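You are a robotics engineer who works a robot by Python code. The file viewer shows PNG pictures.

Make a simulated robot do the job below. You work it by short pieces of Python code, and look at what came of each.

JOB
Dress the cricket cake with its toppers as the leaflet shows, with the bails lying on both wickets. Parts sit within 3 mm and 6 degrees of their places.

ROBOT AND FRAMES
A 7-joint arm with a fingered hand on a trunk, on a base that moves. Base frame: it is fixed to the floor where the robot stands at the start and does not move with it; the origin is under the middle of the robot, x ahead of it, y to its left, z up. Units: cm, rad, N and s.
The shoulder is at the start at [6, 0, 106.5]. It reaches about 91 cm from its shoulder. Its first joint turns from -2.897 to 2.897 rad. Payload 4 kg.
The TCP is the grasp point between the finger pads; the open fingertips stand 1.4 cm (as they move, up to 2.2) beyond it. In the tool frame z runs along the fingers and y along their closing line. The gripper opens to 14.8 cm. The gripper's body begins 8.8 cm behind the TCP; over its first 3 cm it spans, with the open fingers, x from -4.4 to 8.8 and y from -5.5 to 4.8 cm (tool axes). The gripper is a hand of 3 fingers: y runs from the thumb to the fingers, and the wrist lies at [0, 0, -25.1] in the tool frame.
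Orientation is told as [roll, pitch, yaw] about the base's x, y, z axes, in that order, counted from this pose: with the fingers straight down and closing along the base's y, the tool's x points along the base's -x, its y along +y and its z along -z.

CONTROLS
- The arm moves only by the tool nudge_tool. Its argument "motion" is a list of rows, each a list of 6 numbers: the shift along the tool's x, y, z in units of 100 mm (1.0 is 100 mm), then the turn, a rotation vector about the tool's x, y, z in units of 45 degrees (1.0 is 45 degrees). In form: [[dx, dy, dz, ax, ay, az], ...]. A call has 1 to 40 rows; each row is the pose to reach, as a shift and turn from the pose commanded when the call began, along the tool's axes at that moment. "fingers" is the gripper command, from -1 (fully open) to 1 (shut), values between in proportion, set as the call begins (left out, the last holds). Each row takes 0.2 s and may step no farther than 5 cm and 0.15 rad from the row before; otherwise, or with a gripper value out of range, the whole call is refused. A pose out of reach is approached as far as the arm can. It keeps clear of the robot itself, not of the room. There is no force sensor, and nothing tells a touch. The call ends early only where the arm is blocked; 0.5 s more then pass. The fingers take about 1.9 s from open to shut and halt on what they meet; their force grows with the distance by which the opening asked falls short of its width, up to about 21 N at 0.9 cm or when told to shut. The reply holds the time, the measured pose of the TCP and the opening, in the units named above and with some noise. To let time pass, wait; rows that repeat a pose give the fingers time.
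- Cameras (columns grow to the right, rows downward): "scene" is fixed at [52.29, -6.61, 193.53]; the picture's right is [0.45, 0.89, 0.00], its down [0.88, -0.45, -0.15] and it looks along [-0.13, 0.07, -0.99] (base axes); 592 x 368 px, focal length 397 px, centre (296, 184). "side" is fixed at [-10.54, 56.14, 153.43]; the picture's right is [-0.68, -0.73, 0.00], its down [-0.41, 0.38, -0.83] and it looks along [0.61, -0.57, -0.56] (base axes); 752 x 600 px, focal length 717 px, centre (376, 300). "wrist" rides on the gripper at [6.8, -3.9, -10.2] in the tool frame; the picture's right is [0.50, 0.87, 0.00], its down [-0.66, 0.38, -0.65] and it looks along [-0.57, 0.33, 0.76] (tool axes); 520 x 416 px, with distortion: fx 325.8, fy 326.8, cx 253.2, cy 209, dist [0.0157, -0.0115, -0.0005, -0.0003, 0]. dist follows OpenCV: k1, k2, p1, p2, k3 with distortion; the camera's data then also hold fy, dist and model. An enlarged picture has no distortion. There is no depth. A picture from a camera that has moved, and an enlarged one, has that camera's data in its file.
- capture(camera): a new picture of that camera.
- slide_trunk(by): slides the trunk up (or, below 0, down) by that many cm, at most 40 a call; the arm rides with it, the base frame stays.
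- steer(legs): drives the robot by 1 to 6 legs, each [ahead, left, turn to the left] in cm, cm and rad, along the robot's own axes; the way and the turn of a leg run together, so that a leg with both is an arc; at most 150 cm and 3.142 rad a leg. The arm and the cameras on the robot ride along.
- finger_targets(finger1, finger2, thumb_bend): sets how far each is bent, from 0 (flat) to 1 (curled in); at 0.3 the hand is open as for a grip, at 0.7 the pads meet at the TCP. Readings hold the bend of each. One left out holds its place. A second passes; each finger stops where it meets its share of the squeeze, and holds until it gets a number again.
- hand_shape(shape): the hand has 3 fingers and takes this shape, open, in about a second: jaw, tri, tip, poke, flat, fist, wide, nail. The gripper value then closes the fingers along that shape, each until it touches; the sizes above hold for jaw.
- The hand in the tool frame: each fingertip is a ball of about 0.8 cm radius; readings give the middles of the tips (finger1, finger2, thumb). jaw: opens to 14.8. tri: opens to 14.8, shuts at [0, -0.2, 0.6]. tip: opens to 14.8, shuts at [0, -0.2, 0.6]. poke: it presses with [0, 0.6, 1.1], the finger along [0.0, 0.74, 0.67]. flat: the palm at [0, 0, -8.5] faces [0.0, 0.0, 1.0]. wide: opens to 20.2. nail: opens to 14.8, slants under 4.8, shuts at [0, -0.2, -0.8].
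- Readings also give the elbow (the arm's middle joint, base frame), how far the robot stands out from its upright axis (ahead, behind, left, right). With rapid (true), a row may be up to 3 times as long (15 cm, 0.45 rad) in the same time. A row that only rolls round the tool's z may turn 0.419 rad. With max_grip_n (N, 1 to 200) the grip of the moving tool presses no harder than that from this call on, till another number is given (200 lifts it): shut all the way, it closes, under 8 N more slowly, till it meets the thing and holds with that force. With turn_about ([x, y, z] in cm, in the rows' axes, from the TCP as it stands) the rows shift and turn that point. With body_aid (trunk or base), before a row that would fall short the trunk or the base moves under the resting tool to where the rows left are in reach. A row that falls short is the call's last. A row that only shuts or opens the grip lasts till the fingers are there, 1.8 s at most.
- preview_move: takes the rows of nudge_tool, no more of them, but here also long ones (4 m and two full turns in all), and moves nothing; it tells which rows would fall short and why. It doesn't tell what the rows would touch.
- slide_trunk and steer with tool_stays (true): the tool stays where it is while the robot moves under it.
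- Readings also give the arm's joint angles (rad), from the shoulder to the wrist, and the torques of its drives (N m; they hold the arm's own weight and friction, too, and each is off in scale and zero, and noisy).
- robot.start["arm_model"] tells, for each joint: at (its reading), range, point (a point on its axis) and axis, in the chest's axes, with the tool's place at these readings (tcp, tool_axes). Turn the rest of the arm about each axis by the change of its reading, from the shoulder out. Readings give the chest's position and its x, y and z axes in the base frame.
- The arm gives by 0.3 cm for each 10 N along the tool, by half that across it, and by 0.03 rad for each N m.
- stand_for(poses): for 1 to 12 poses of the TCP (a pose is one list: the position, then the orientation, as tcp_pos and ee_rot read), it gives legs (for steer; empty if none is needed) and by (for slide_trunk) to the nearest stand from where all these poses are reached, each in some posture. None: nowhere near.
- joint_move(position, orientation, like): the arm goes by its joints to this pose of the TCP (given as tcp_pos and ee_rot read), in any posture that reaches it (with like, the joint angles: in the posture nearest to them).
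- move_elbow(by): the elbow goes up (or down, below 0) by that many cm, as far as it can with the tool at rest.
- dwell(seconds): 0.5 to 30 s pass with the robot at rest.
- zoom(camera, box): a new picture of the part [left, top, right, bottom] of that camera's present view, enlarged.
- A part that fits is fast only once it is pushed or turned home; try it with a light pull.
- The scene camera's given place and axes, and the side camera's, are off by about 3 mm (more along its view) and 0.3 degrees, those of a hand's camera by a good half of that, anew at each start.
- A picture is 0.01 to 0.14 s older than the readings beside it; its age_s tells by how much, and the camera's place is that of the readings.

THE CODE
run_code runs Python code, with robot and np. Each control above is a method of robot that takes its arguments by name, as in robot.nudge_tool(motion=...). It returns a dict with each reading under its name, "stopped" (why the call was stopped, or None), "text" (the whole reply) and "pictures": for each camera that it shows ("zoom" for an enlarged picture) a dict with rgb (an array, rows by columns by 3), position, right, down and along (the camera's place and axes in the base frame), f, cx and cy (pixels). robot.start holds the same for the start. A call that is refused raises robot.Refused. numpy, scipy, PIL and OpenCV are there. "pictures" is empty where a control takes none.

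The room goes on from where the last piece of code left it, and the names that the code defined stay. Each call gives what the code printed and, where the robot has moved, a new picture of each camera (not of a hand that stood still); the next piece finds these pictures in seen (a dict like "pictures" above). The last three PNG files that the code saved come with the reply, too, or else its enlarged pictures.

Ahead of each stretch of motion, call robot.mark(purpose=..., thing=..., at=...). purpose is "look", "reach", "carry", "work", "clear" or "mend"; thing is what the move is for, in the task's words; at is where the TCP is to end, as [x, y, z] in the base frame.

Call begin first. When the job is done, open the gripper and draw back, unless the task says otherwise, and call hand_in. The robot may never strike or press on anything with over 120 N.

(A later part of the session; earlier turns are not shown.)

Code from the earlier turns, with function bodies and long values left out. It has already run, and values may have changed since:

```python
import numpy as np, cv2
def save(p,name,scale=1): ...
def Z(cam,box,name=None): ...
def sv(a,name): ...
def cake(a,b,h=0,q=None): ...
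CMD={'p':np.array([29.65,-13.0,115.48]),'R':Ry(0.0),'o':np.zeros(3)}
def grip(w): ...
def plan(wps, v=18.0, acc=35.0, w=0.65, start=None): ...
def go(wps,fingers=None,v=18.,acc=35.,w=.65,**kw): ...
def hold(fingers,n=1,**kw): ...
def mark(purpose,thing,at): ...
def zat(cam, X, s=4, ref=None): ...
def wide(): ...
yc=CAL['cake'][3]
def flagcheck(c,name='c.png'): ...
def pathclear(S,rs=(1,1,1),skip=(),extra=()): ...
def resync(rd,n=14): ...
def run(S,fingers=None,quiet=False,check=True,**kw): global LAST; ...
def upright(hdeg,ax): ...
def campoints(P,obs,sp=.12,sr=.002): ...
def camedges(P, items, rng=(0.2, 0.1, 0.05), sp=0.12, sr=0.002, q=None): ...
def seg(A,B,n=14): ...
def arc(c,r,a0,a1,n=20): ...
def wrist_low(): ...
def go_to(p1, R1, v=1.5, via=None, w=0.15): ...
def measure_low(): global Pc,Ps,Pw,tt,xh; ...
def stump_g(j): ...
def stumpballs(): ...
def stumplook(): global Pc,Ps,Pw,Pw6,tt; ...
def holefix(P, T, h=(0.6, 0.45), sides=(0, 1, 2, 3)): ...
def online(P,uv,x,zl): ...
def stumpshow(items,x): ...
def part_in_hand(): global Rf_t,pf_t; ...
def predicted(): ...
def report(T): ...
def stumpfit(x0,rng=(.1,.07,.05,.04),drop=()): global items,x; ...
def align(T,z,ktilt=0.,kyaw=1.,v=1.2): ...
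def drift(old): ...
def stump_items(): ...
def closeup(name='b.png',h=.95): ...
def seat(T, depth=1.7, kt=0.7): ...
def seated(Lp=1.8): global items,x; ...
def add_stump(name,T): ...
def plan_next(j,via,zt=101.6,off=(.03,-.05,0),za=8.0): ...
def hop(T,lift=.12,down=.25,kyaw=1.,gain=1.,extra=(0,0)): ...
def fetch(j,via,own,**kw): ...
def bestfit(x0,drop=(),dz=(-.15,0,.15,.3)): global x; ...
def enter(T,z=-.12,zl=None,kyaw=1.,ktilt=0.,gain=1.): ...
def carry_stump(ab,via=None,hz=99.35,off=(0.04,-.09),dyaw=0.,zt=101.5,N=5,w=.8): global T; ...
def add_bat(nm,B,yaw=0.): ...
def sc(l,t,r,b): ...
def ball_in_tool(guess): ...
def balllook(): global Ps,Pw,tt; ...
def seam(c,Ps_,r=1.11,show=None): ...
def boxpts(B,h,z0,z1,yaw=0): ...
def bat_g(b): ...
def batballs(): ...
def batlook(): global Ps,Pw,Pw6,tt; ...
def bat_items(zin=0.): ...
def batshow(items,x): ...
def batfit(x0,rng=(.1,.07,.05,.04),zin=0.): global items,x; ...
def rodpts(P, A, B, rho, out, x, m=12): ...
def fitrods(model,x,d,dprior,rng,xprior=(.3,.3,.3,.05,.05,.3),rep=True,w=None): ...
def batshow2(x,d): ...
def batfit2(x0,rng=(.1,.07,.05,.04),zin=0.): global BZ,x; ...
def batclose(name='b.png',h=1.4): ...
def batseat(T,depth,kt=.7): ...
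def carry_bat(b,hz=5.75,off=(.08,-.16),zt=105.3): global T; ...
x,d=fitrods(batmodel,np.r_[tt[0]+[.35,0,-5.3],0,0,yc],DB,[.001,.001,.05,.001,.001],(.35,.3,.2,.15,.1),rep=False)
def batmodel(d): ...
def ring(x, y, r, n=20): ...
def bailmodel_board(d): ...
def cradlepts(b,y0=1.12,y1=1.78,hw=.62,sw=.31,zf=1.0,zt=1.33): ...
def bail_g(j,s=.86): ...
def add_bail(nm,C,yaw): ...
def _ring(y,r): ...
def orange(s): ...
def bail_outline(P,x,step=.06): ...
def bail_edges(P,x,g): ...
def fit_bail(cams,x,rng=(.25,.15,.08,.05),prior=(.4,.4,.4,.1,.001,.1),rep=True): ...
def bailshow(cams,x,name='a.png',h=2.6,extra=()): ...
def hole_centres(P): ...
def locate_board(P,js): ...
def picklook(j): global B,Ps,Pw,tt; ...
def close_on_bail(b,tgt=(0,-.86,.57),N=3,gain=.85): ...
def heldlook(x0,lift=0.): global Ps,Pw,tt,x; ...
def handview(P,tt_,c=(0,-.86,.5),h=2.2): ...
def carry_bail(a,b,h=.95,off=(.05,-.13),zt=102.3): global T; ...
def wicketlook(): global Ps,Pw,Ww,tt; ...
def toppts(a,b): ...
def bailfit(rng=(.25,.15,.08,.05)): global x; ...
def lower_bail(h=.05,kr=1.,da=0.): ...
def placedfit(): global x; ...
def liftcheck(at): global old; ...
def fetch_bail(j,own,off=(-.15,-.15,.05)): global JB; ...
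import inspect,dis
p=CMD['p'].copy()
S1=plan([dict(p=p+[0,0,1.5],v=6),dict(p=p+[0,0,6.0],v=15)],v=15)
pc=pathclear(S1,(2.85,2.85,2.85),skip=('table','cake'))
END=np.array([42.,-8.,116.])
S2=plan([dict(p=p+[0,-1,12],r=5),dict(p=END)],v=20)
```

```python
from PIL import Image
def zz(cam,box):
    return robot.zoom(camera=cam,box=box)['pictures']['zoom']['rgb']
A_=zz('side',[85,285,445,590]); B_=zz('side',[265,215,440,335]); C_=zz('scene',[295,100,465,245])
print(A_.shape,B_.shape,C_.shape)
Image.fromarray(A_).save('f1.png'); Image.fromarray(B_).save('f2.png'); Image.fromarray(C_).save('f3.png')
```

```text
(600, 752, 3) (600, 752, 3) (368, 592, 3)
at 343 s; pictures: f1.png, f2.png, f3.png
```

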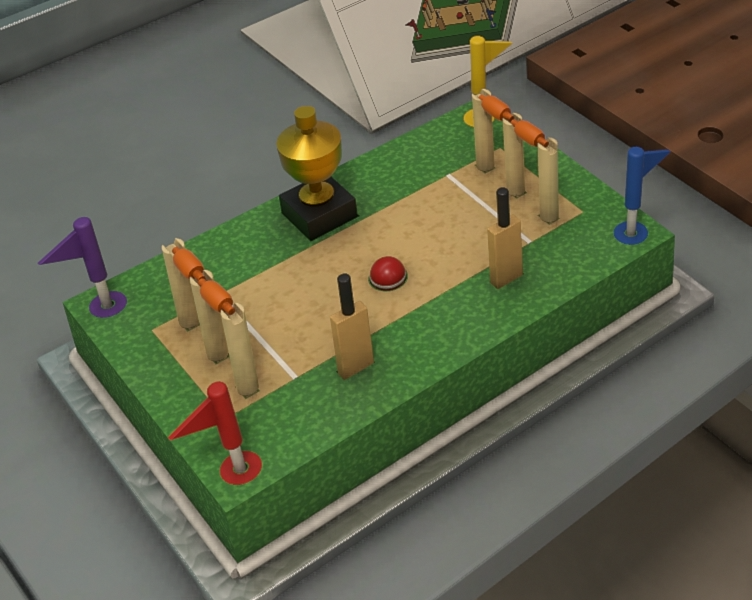

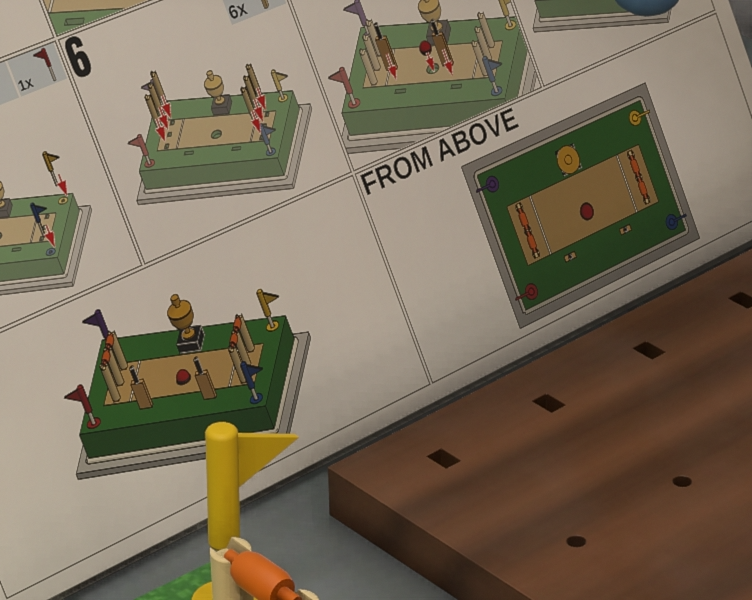

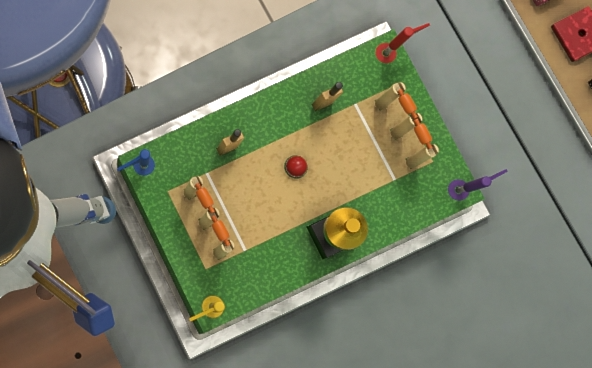

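```python
def zc_(cam,P,w):
    pic=robot.capture(camera=cam)['pictures'][cam]
    d=np.array(P)-np.array(pic['position']); z=d@np.array(pic['along'])
    u=pic['cx']+pic['f']*(d@np.array(pic['right']))/z; v=pic['cy']+pic['f']*(d@np.array(pic['down']))/z
    h=w*pic['f']/z
    im=robot.zoom(camera=cam,box=[u-h*1.253,v-h,u+h*1.253,v+h])['pictures']['zoom']['rgb']
    return im
ims=[zc_('side',cake(0,11,3.5),5.5),zc_('side',cake(0,-11,3.5),5.5),zc_('side',cake(6.7,0,4),5.8),zc_('side',cake(-4,0,2.5),7.5)]
Image.fromarray(np.vstack([np.hstack(ims[:2]),np.hstack(ims[2:])])).save('g1.png')
for c in ('red','purple','blue','yellow'):
    try: print(c, flagcheck(c))
    except Exception as ex: print(c,'err',repr(ex))
Image.fromarray(np.vstack([np.hstack(ims[:2]),np.hstack(ims[2:])])).save('g1.png')
```

```text
-0.12798991,  0.06889867, -0.98937938]), 'f': 2379.1, 'cx': 167.3, 'cy': 303.7, 'age_s': 0.094, 'rgb': array([[[ 64,  74,  90],
        [ 66,  75,  90],
        [ 65,  72,  87],
        ...,
        [255, 255, 255],
        [255, 254, 253],
        [255, 255, 253]],

       [[ 68,  77,  91],
        [ 68,  76,  90],
        [ 66,  73,  87],
        ...,
        [255, 255, 255],
        [255, 255, 254],
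        [255, 255, 252]],

       [[ 71,  77,  90],
        [ 69,  76,  88],
        [ 69,  75,  88],
        ...,
        [255, 255, 254],
        [255, 255, 255],
        [255, 255, 251]],

       ...,

       [[ 44,  45,  43],
        [ 45,  47,  44],
        [ 45,  48,  45],
        ...,
        [199, 167, 105],
        [198, 165, 104],
        [198, 165, 104]],

       [[ 44,  45,  43],
        [ 45,  47,  44],
        [ 45,  48,  46],
        ...,
        [198, 165, 104],
        [198, 165, 103],
        [198, 166, 104]],

       [[ 46,  47,  45],
        [ 44,  47,  44],
        [ 45,  48,  45],
        ...,
        [197, 163, 102],
        [199, 166, 103],
        [197, 164, 100]]], shape=(368, 592, 3), dtype=uint8), '_f': array([[[ 64.,  74.,  90.],
        [ 66.,  75.,  90.],
        [ 65.,  72.,  87.],
        ...,
        [255., 255., 255.],
        [255., 254., 253.],
        [255., 255., 253.]],

       [[ 68.,  77.,  91.],
        [ 68.,  76.,  90.],
        [ 66.,  73.,  87.],
        ...,
        [255., 255., 255.],
        [255., 255., 254.],
        [255., 255., 252.]],

       [[ 71.,  77.,  90.],
        [ 69.,  76.,  88.],
        [ 69.,  75.,  88.],
        ...,
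        [255., 255., 254.],
        [255., 255., 255.],
        [255., 255., 251.]],

       ...,

       [[ 44.,  45.,  43.],
        [ 45.,  47.,  44.],
        [ 45.,  48.,  45.],
        ...,
        [199., 167., 105.],
        [198., 165., 104.],
        [198., 165., 104.]],

       [[ 44.,  45.,  43.],
        [ 45.,  47.,  44.],
        [ 45.,  48.,  46.],
        ...,
        [198., 165., 104.],
        [198., 165., 103.],
        [198., 166., 104.]],

       [[ 46.,  47.,  45.],
        [ 44.,  47.,  44.],
        [ 45.,  48.,  45.],
        ...,
        [197., 163., 102.],
        [199., 166., 103.],
        [197., 164., 100.]]], shape=(368, 592, 3), dtype=float32), 'raw': {'position': array([ 52.29,  -6.61, 193.53]), 'right': array([0.4515, 0.8922, 0.    ]), 'down': array([ 0.8828, -0.4468, -0.1453]), 'along': array([-0.1297,  0.0656, -0.9894]), 'f': 2379.1, 'cx': 167.3, 'cy': 303.7, 'age_s': 0.094}})
yellow ({'position': array([-10.45292982,  56.11458931, 153.39766104]), 'right': array([-0.67907564, -0.7340683 , -0.00010627]), 'down': array([-0.41008551,  0.37948406, -0.82935018]), 'along': array([ 0.60884001, -0.56314792, -0.55872915]), 'f': 4302.3, 'cx': 700.4, 'cy': 170.5, 'age_s': 0.084, 'rgb': array([[[183, 170, 153],
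        [179, 166, 148],
        [180, 168, 150],
        ...,
        [ 92,  87,  77],
        [ 54,  50,  42],
        [ 58,  56,  49]],

       [[179, 167, 150],
        [178, 165, 148],
        [178, 165, 148],
        ...,
        [ 99,  93,  83],
        [ 69,  64,  56],
        [ 40,  37,  30]],

       [[167, 156, 140],
        [165, 153, 138],
        [163, 151, 137],
        ...,
        [ 98,  91,  81],
        [ 88,  83,  74],
        [ 39,  35,  28]],

       ...,

       [[ 80, 130,  63],
        [ 84, 134,  66],
        [ 85, 136,  67],
        ...,
        [106, 107, 101],
        [107, 108, 102],
        [106, 107, 101]],

       [[ 76, 127,  60],
        [ 79, 129,  62],
        [ 82, 133,  64],
        ...,
        [106, 107, 101],
        [108, 110, 103],
        [107, 108, 103]],

       [[ 71, 122,  56],
        [ 76, 127,  60],
        [ 80, 130,  61],
        ...,
        [106, 106, 100],
        [107, 108, 102],
        [109, 110, 105]]], shape=(600, 752, 3), dtype=uint8), '_f': array([[[183., 170., 153.],
        [179., 166., 148.],
        [180., 168., 150.],
        ...,
        [ 92.,  87.,  77.],
        [ 54.,  50.,  42.],
        [ 58.,  56.,  49.]],

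       [[179., 167., 150.],
        [178., 165., 148.],
        [178., 165., 148.],
        ...,
        [ 99.,  93.,  83.],
        [ 69.,  64.,  56.],
        [ 40.,  37.,  30.]],

       [[167., 156., 140.],
        [165., 153., 138.],
        [163., 151., 137.],
        ...,
        [ 98.,  91.,  81.],
        [ 88.,  83.,  74.],
        [ 39.,  35.,  28.]],

       ...,

       [[ 80., 130.,  63.],
        [ 84., 134.,  66.],
        [ 85., 136.,  67.],
        ...,
        [106., 107., 101.],
        [107., 108., 102.],
        [106., 107., 101.]],

       [[ 76., 127.,  60.],
        [ 79., 129.,  62.],
        [ 82., 133.,  64.],
        ...,
        [106., 107., 101.],
        [108., 110., 103.],
        [107., 108., 103.]],

       [[ 71., 122.,  56.],
        [ 76., 127.,  60.],
        [ 80., 130.,  61.],
        ...,
        [106., 106., 100.],
        [107., 108., 102.],
        [109., 110., 105.]]], shape=(600, 752, 3), dtype=float32), 'raw': {'position': array([-10.54,  56.14, 153.43]), 'right': array([-0.681 , -0.7322,  0.    ]), 'down': array([-0.4085,  0.3799, -0.8299]), 'along': array([ 0.6077, -0.5652, -0.5579]), 'f': 4302.3, 'cx': 700.4, 'cy': 170.5, 'age_s': 0.084}}, {'position': array([ 52.33201842,  -6.40422476, 193.48493124]), 'right': array([0.45143154, 0.89229792, 0.00373917]), 'down': array([ 0.88307879, -0.44615848, -0.14530817]), 'along': array([-0.12798991,  0.06889867, -0.98937938]), 'f': 2381.2, 'cx': -1.8, 'cy': -43.8, 'age_s': 0.094, 'rgb': array([[[111, 116, 107],
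        [108, 113, 104],
        [110, 114, 105],
        ...,
        [146, 110,  27],
        [147, 109,  26],
        [147, 108,  25]],

       [[109, 114, 106],
        [108, 114, 105],
        [107, 112, 103],
        ...,
        [147, 110,  27],
        [146, 109,  25],
        [148, 110,  26]],

       [[110, 116, 107],
        [109, 114, 105],
        [108, 113, 104],
        ...,
        [147, 109,  25],
        [149, 111,  26],
        [153, 115,  28]],

       ...,

       [[115,  83,  63],
        [116,  84,  64],
        [115,  84,  63],
        ...,
        [120, 126, 119],
        [120, 126, 118],
        [121, 127, 118]],

       [[115,  84,  63],
        [115,  84,  63],
        [116,  84,  64],
        ...,
        [119, 125, 118],
        [120, 127, 118],
        [121, 126, 118]],

       [[115,  85,  64],
        [114,  83,  63],
        [115,  83,  63],
        ...,
        [119, 125, 118],
        [120, 126, 118],
        [120, 126, 117]]], shape=(368, 592, 3), dtype=uint8), '_f': array([[[111., 116., 107.],
        [108., 113., 104.],
        [110., 114., 105.],
        ...,
        [146., 110.,  27.],
        [147., 109.,  26.],
        [147., 108.,  25.]],

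       [[109., 114., 106.],
        [108., 114., 105.],
        [107., 112., 103.],
        ...,
        [147., 110.,  27.],
        [146., 109.,  25.],
        [148., 110.,  26.]],

       [[110., 116., 107.],
        [109., 114., 105.],
        [108., 113., 104.],
        ...,
        [147., 109.,  25.],
        [149., 111.,  26.],
        [153., 115.,  28.]],

       ...,

       [[115.,  83.,  63.],
        [116.,  84.,  64.],
        [115.,  84.,  63.],
        ...,
        [120., 126., 119.],
        [120., 126., 118.],
        [121., 127., 118.]],

       [[115.,  84.,  63.],
        [115.,  84.,  63.],
        [116.,  84.,  64.],
        ...,
        [119., 125., 118.],
        [120., 127., 118.],
        [121., 126., 118.]],

       [[115.,  85.,  64.],
        [114.,  83.,  63.],
        [115.,  83.,  63.],
        ...,
        [119., 125., 118.],
        [120., 126., 118.],
        [120., 126., 117.]]], shape=(368, 592, 3), dtype=float32), 'raw': {'position': array([ 52.29,  -6.61, 193.53]), 'right': array([0.4515, 0.8922, 0.    ]), 'down': array([ 0.8828, -0.4468, -0.1453]), 'along': array([-0.1297,  0.0656, -0.9894]), 'f': 2381.2, 'cx': -1.8, 'cy': -43.8, 'age_s': 0.094}})
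at 343 s; pictures: c.png, g1.png
```

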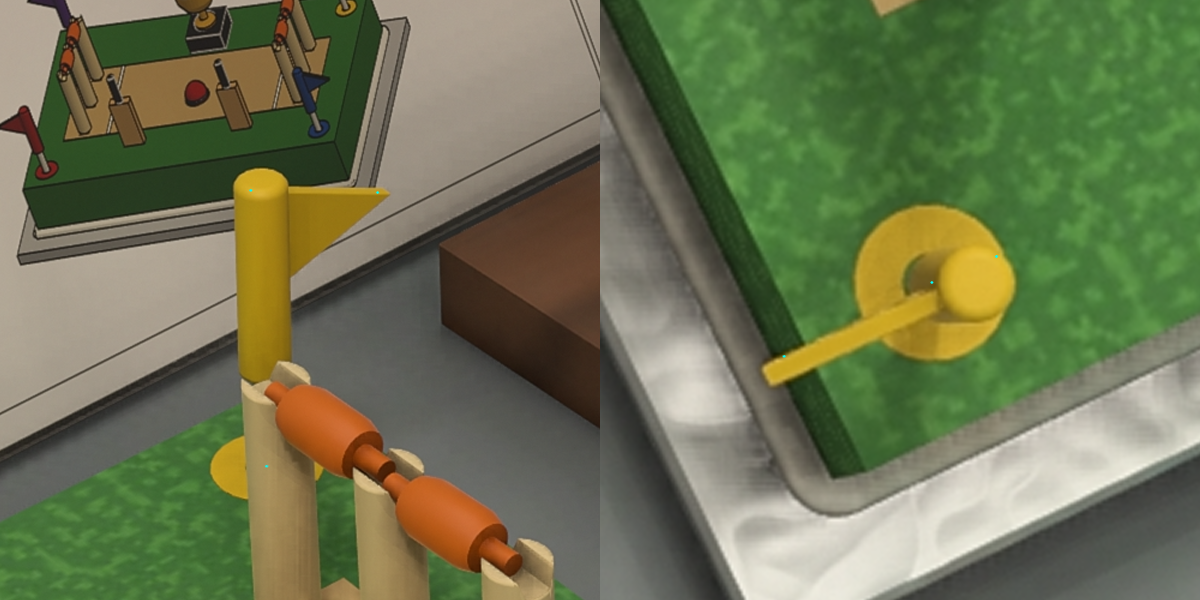

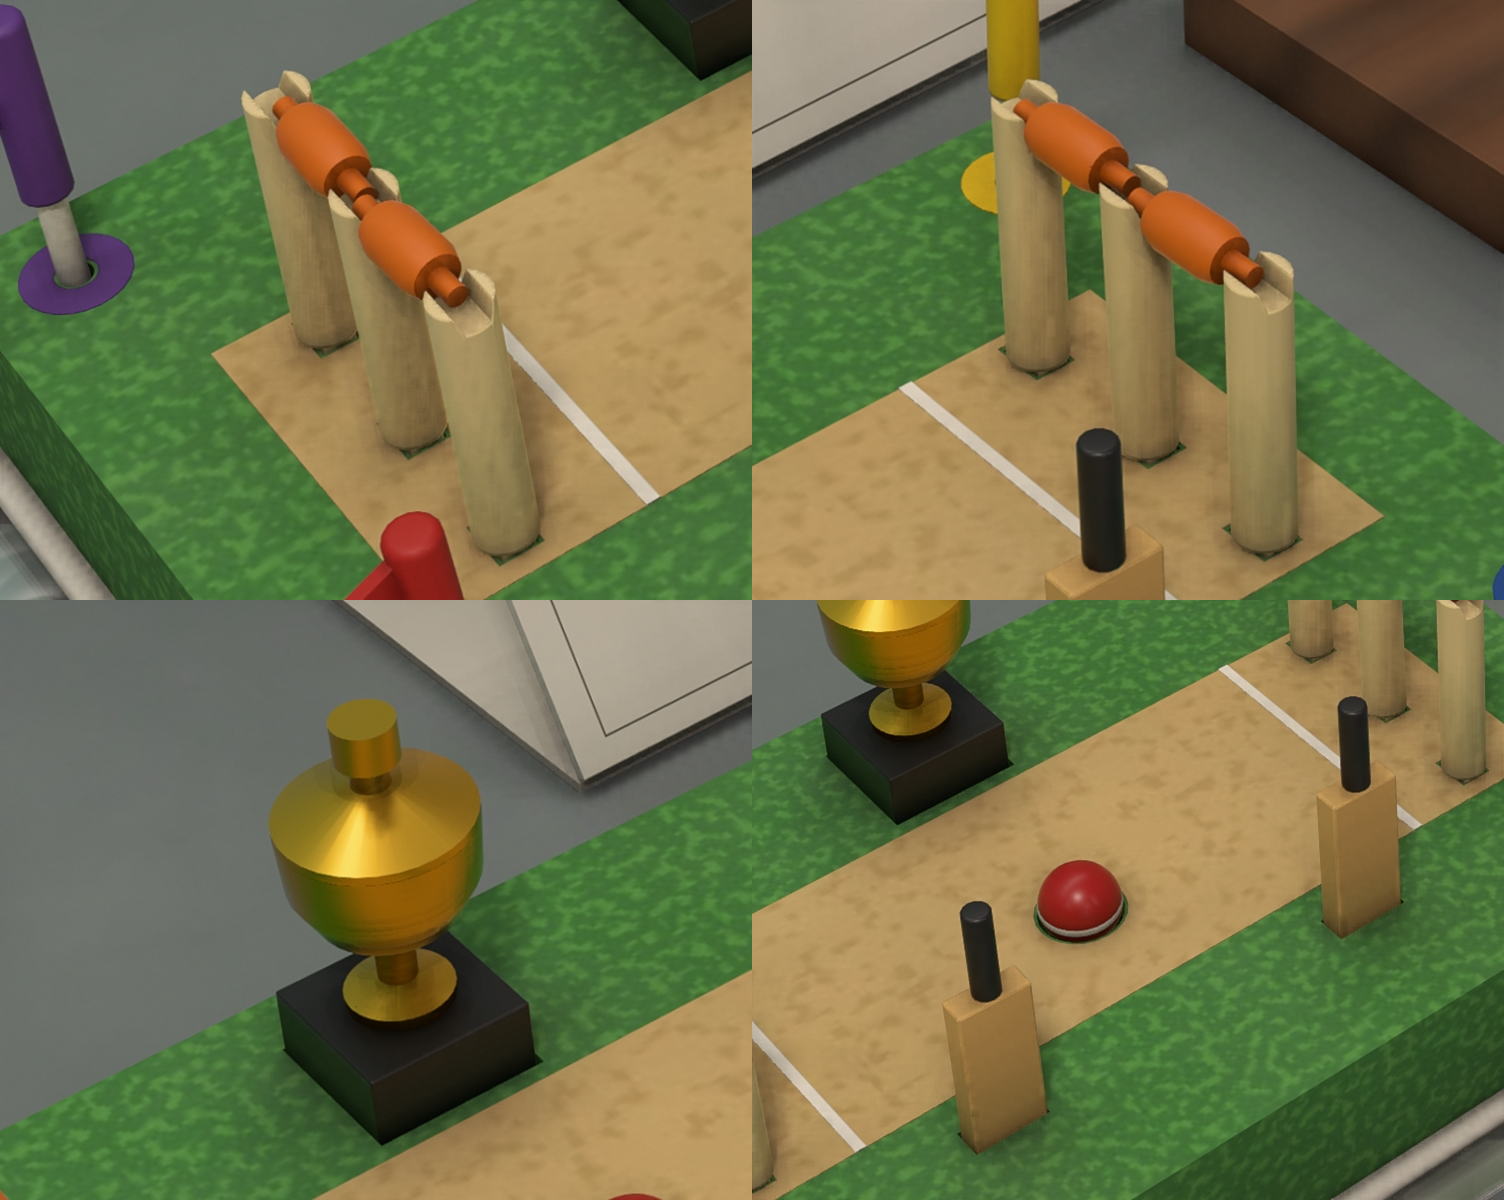

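```python
import types
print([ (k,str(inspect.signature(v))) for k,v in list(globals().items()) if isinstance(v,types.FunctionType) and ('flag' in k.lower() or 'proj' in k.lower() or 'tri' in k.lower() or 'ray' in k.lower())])
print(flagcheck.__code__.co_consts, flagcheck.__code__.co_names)
FL={}; outs=[]
for c in ('red','purple','blue','yellow'):
    FL[c]=flagcheck(c); outs.append(np.array(Image.open('c.png').convert('RGB')))
Image.fromarray(np.vstack(outs[:2])).save('h1.png'); Image.fromarray(np.vstack(outs[2:])).save('h2.png')
```

```text
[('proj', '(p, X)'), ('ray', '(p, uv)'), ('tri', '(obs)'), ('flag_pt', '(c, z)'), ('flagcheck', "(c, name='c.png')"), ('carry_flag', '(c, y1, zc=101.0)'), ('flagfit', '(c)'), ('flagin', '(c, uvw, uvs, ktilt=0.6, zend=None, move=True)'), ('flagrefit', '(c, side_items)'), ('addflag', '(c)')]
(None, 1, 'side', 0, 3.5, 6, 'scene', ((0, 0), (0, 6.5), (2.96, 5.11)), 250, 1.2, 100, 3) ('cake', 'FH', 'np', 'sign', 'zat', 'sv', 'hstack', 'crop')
at 343 s; pictures: c.png, h1.png, h2.png
```

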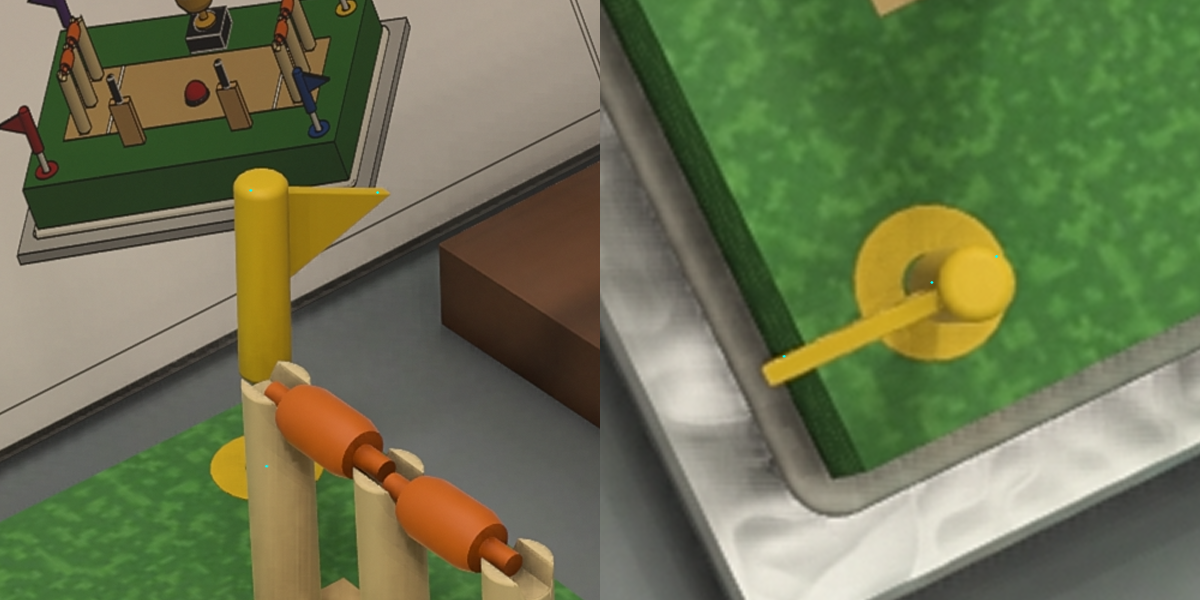

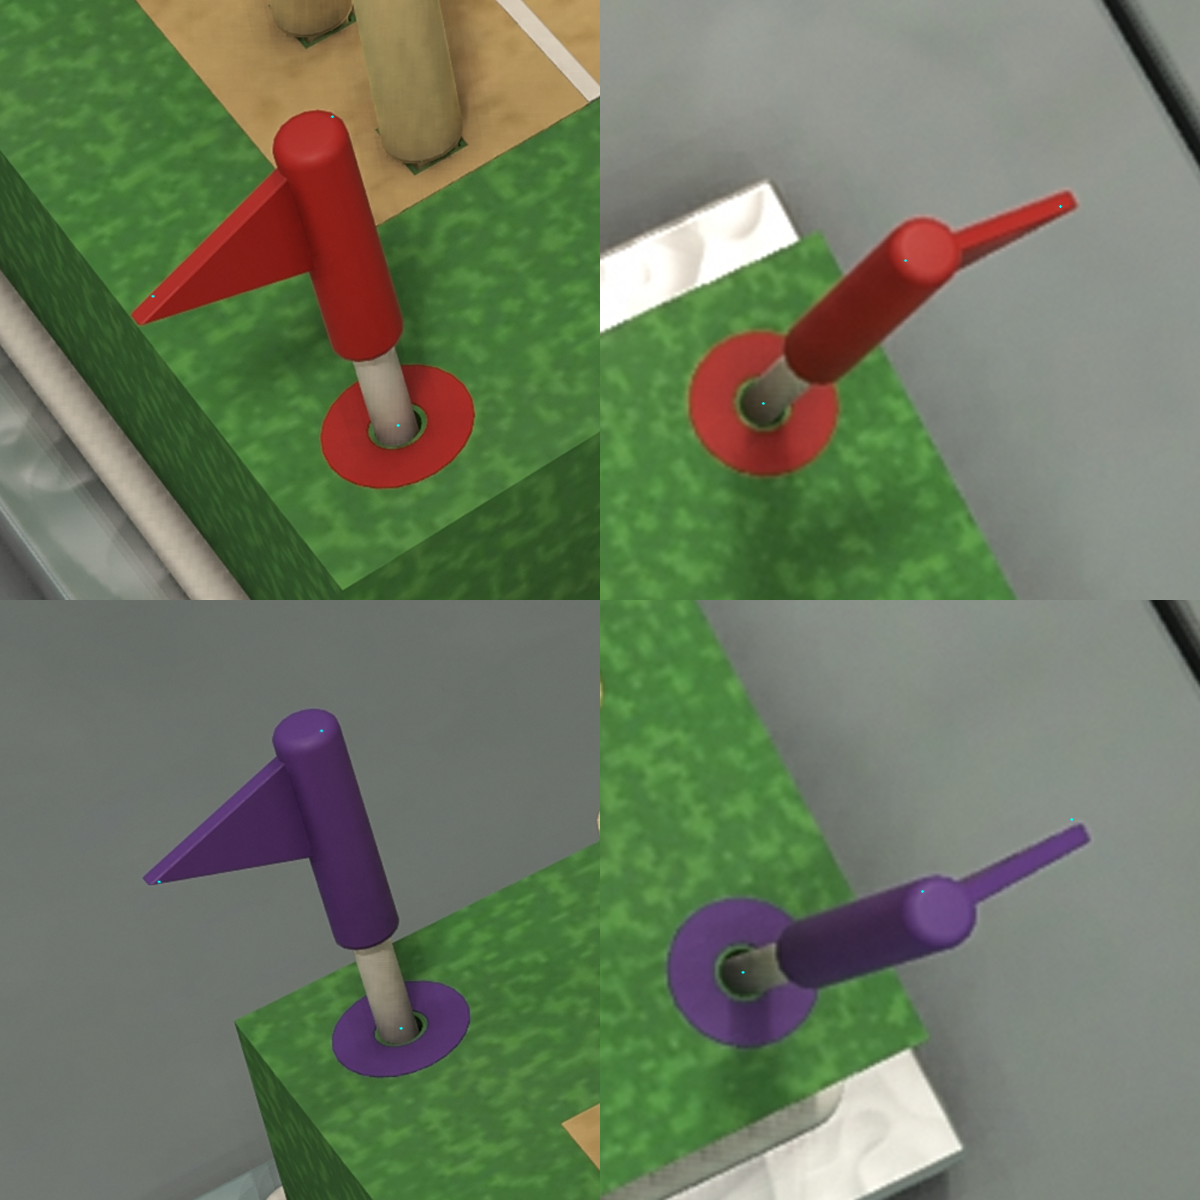

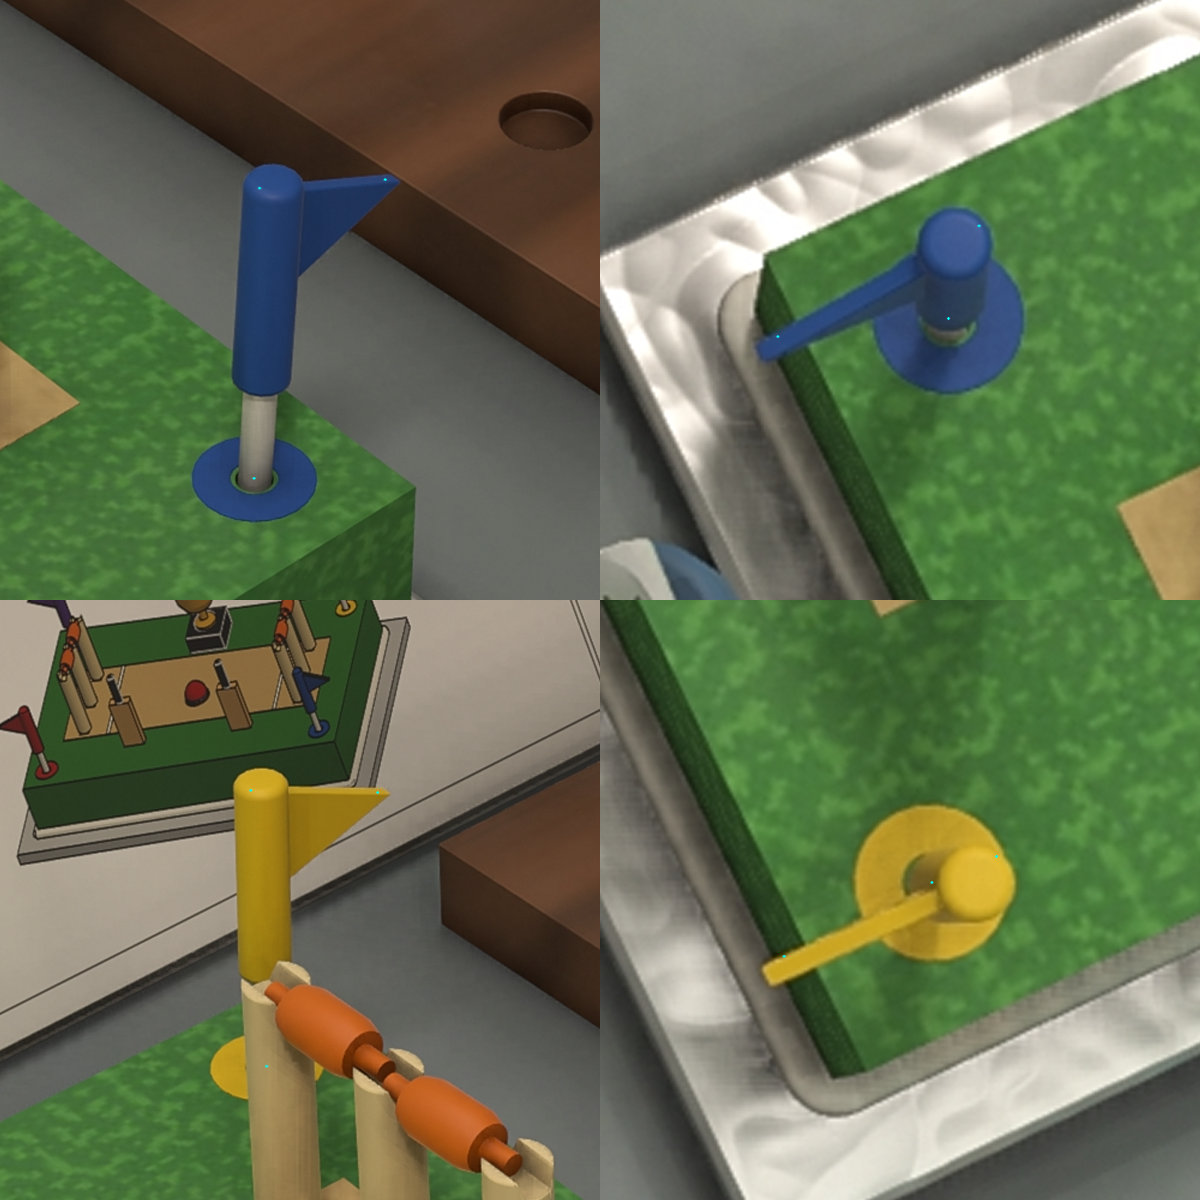

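Request:
hand_in()

```text
Handed in.
```

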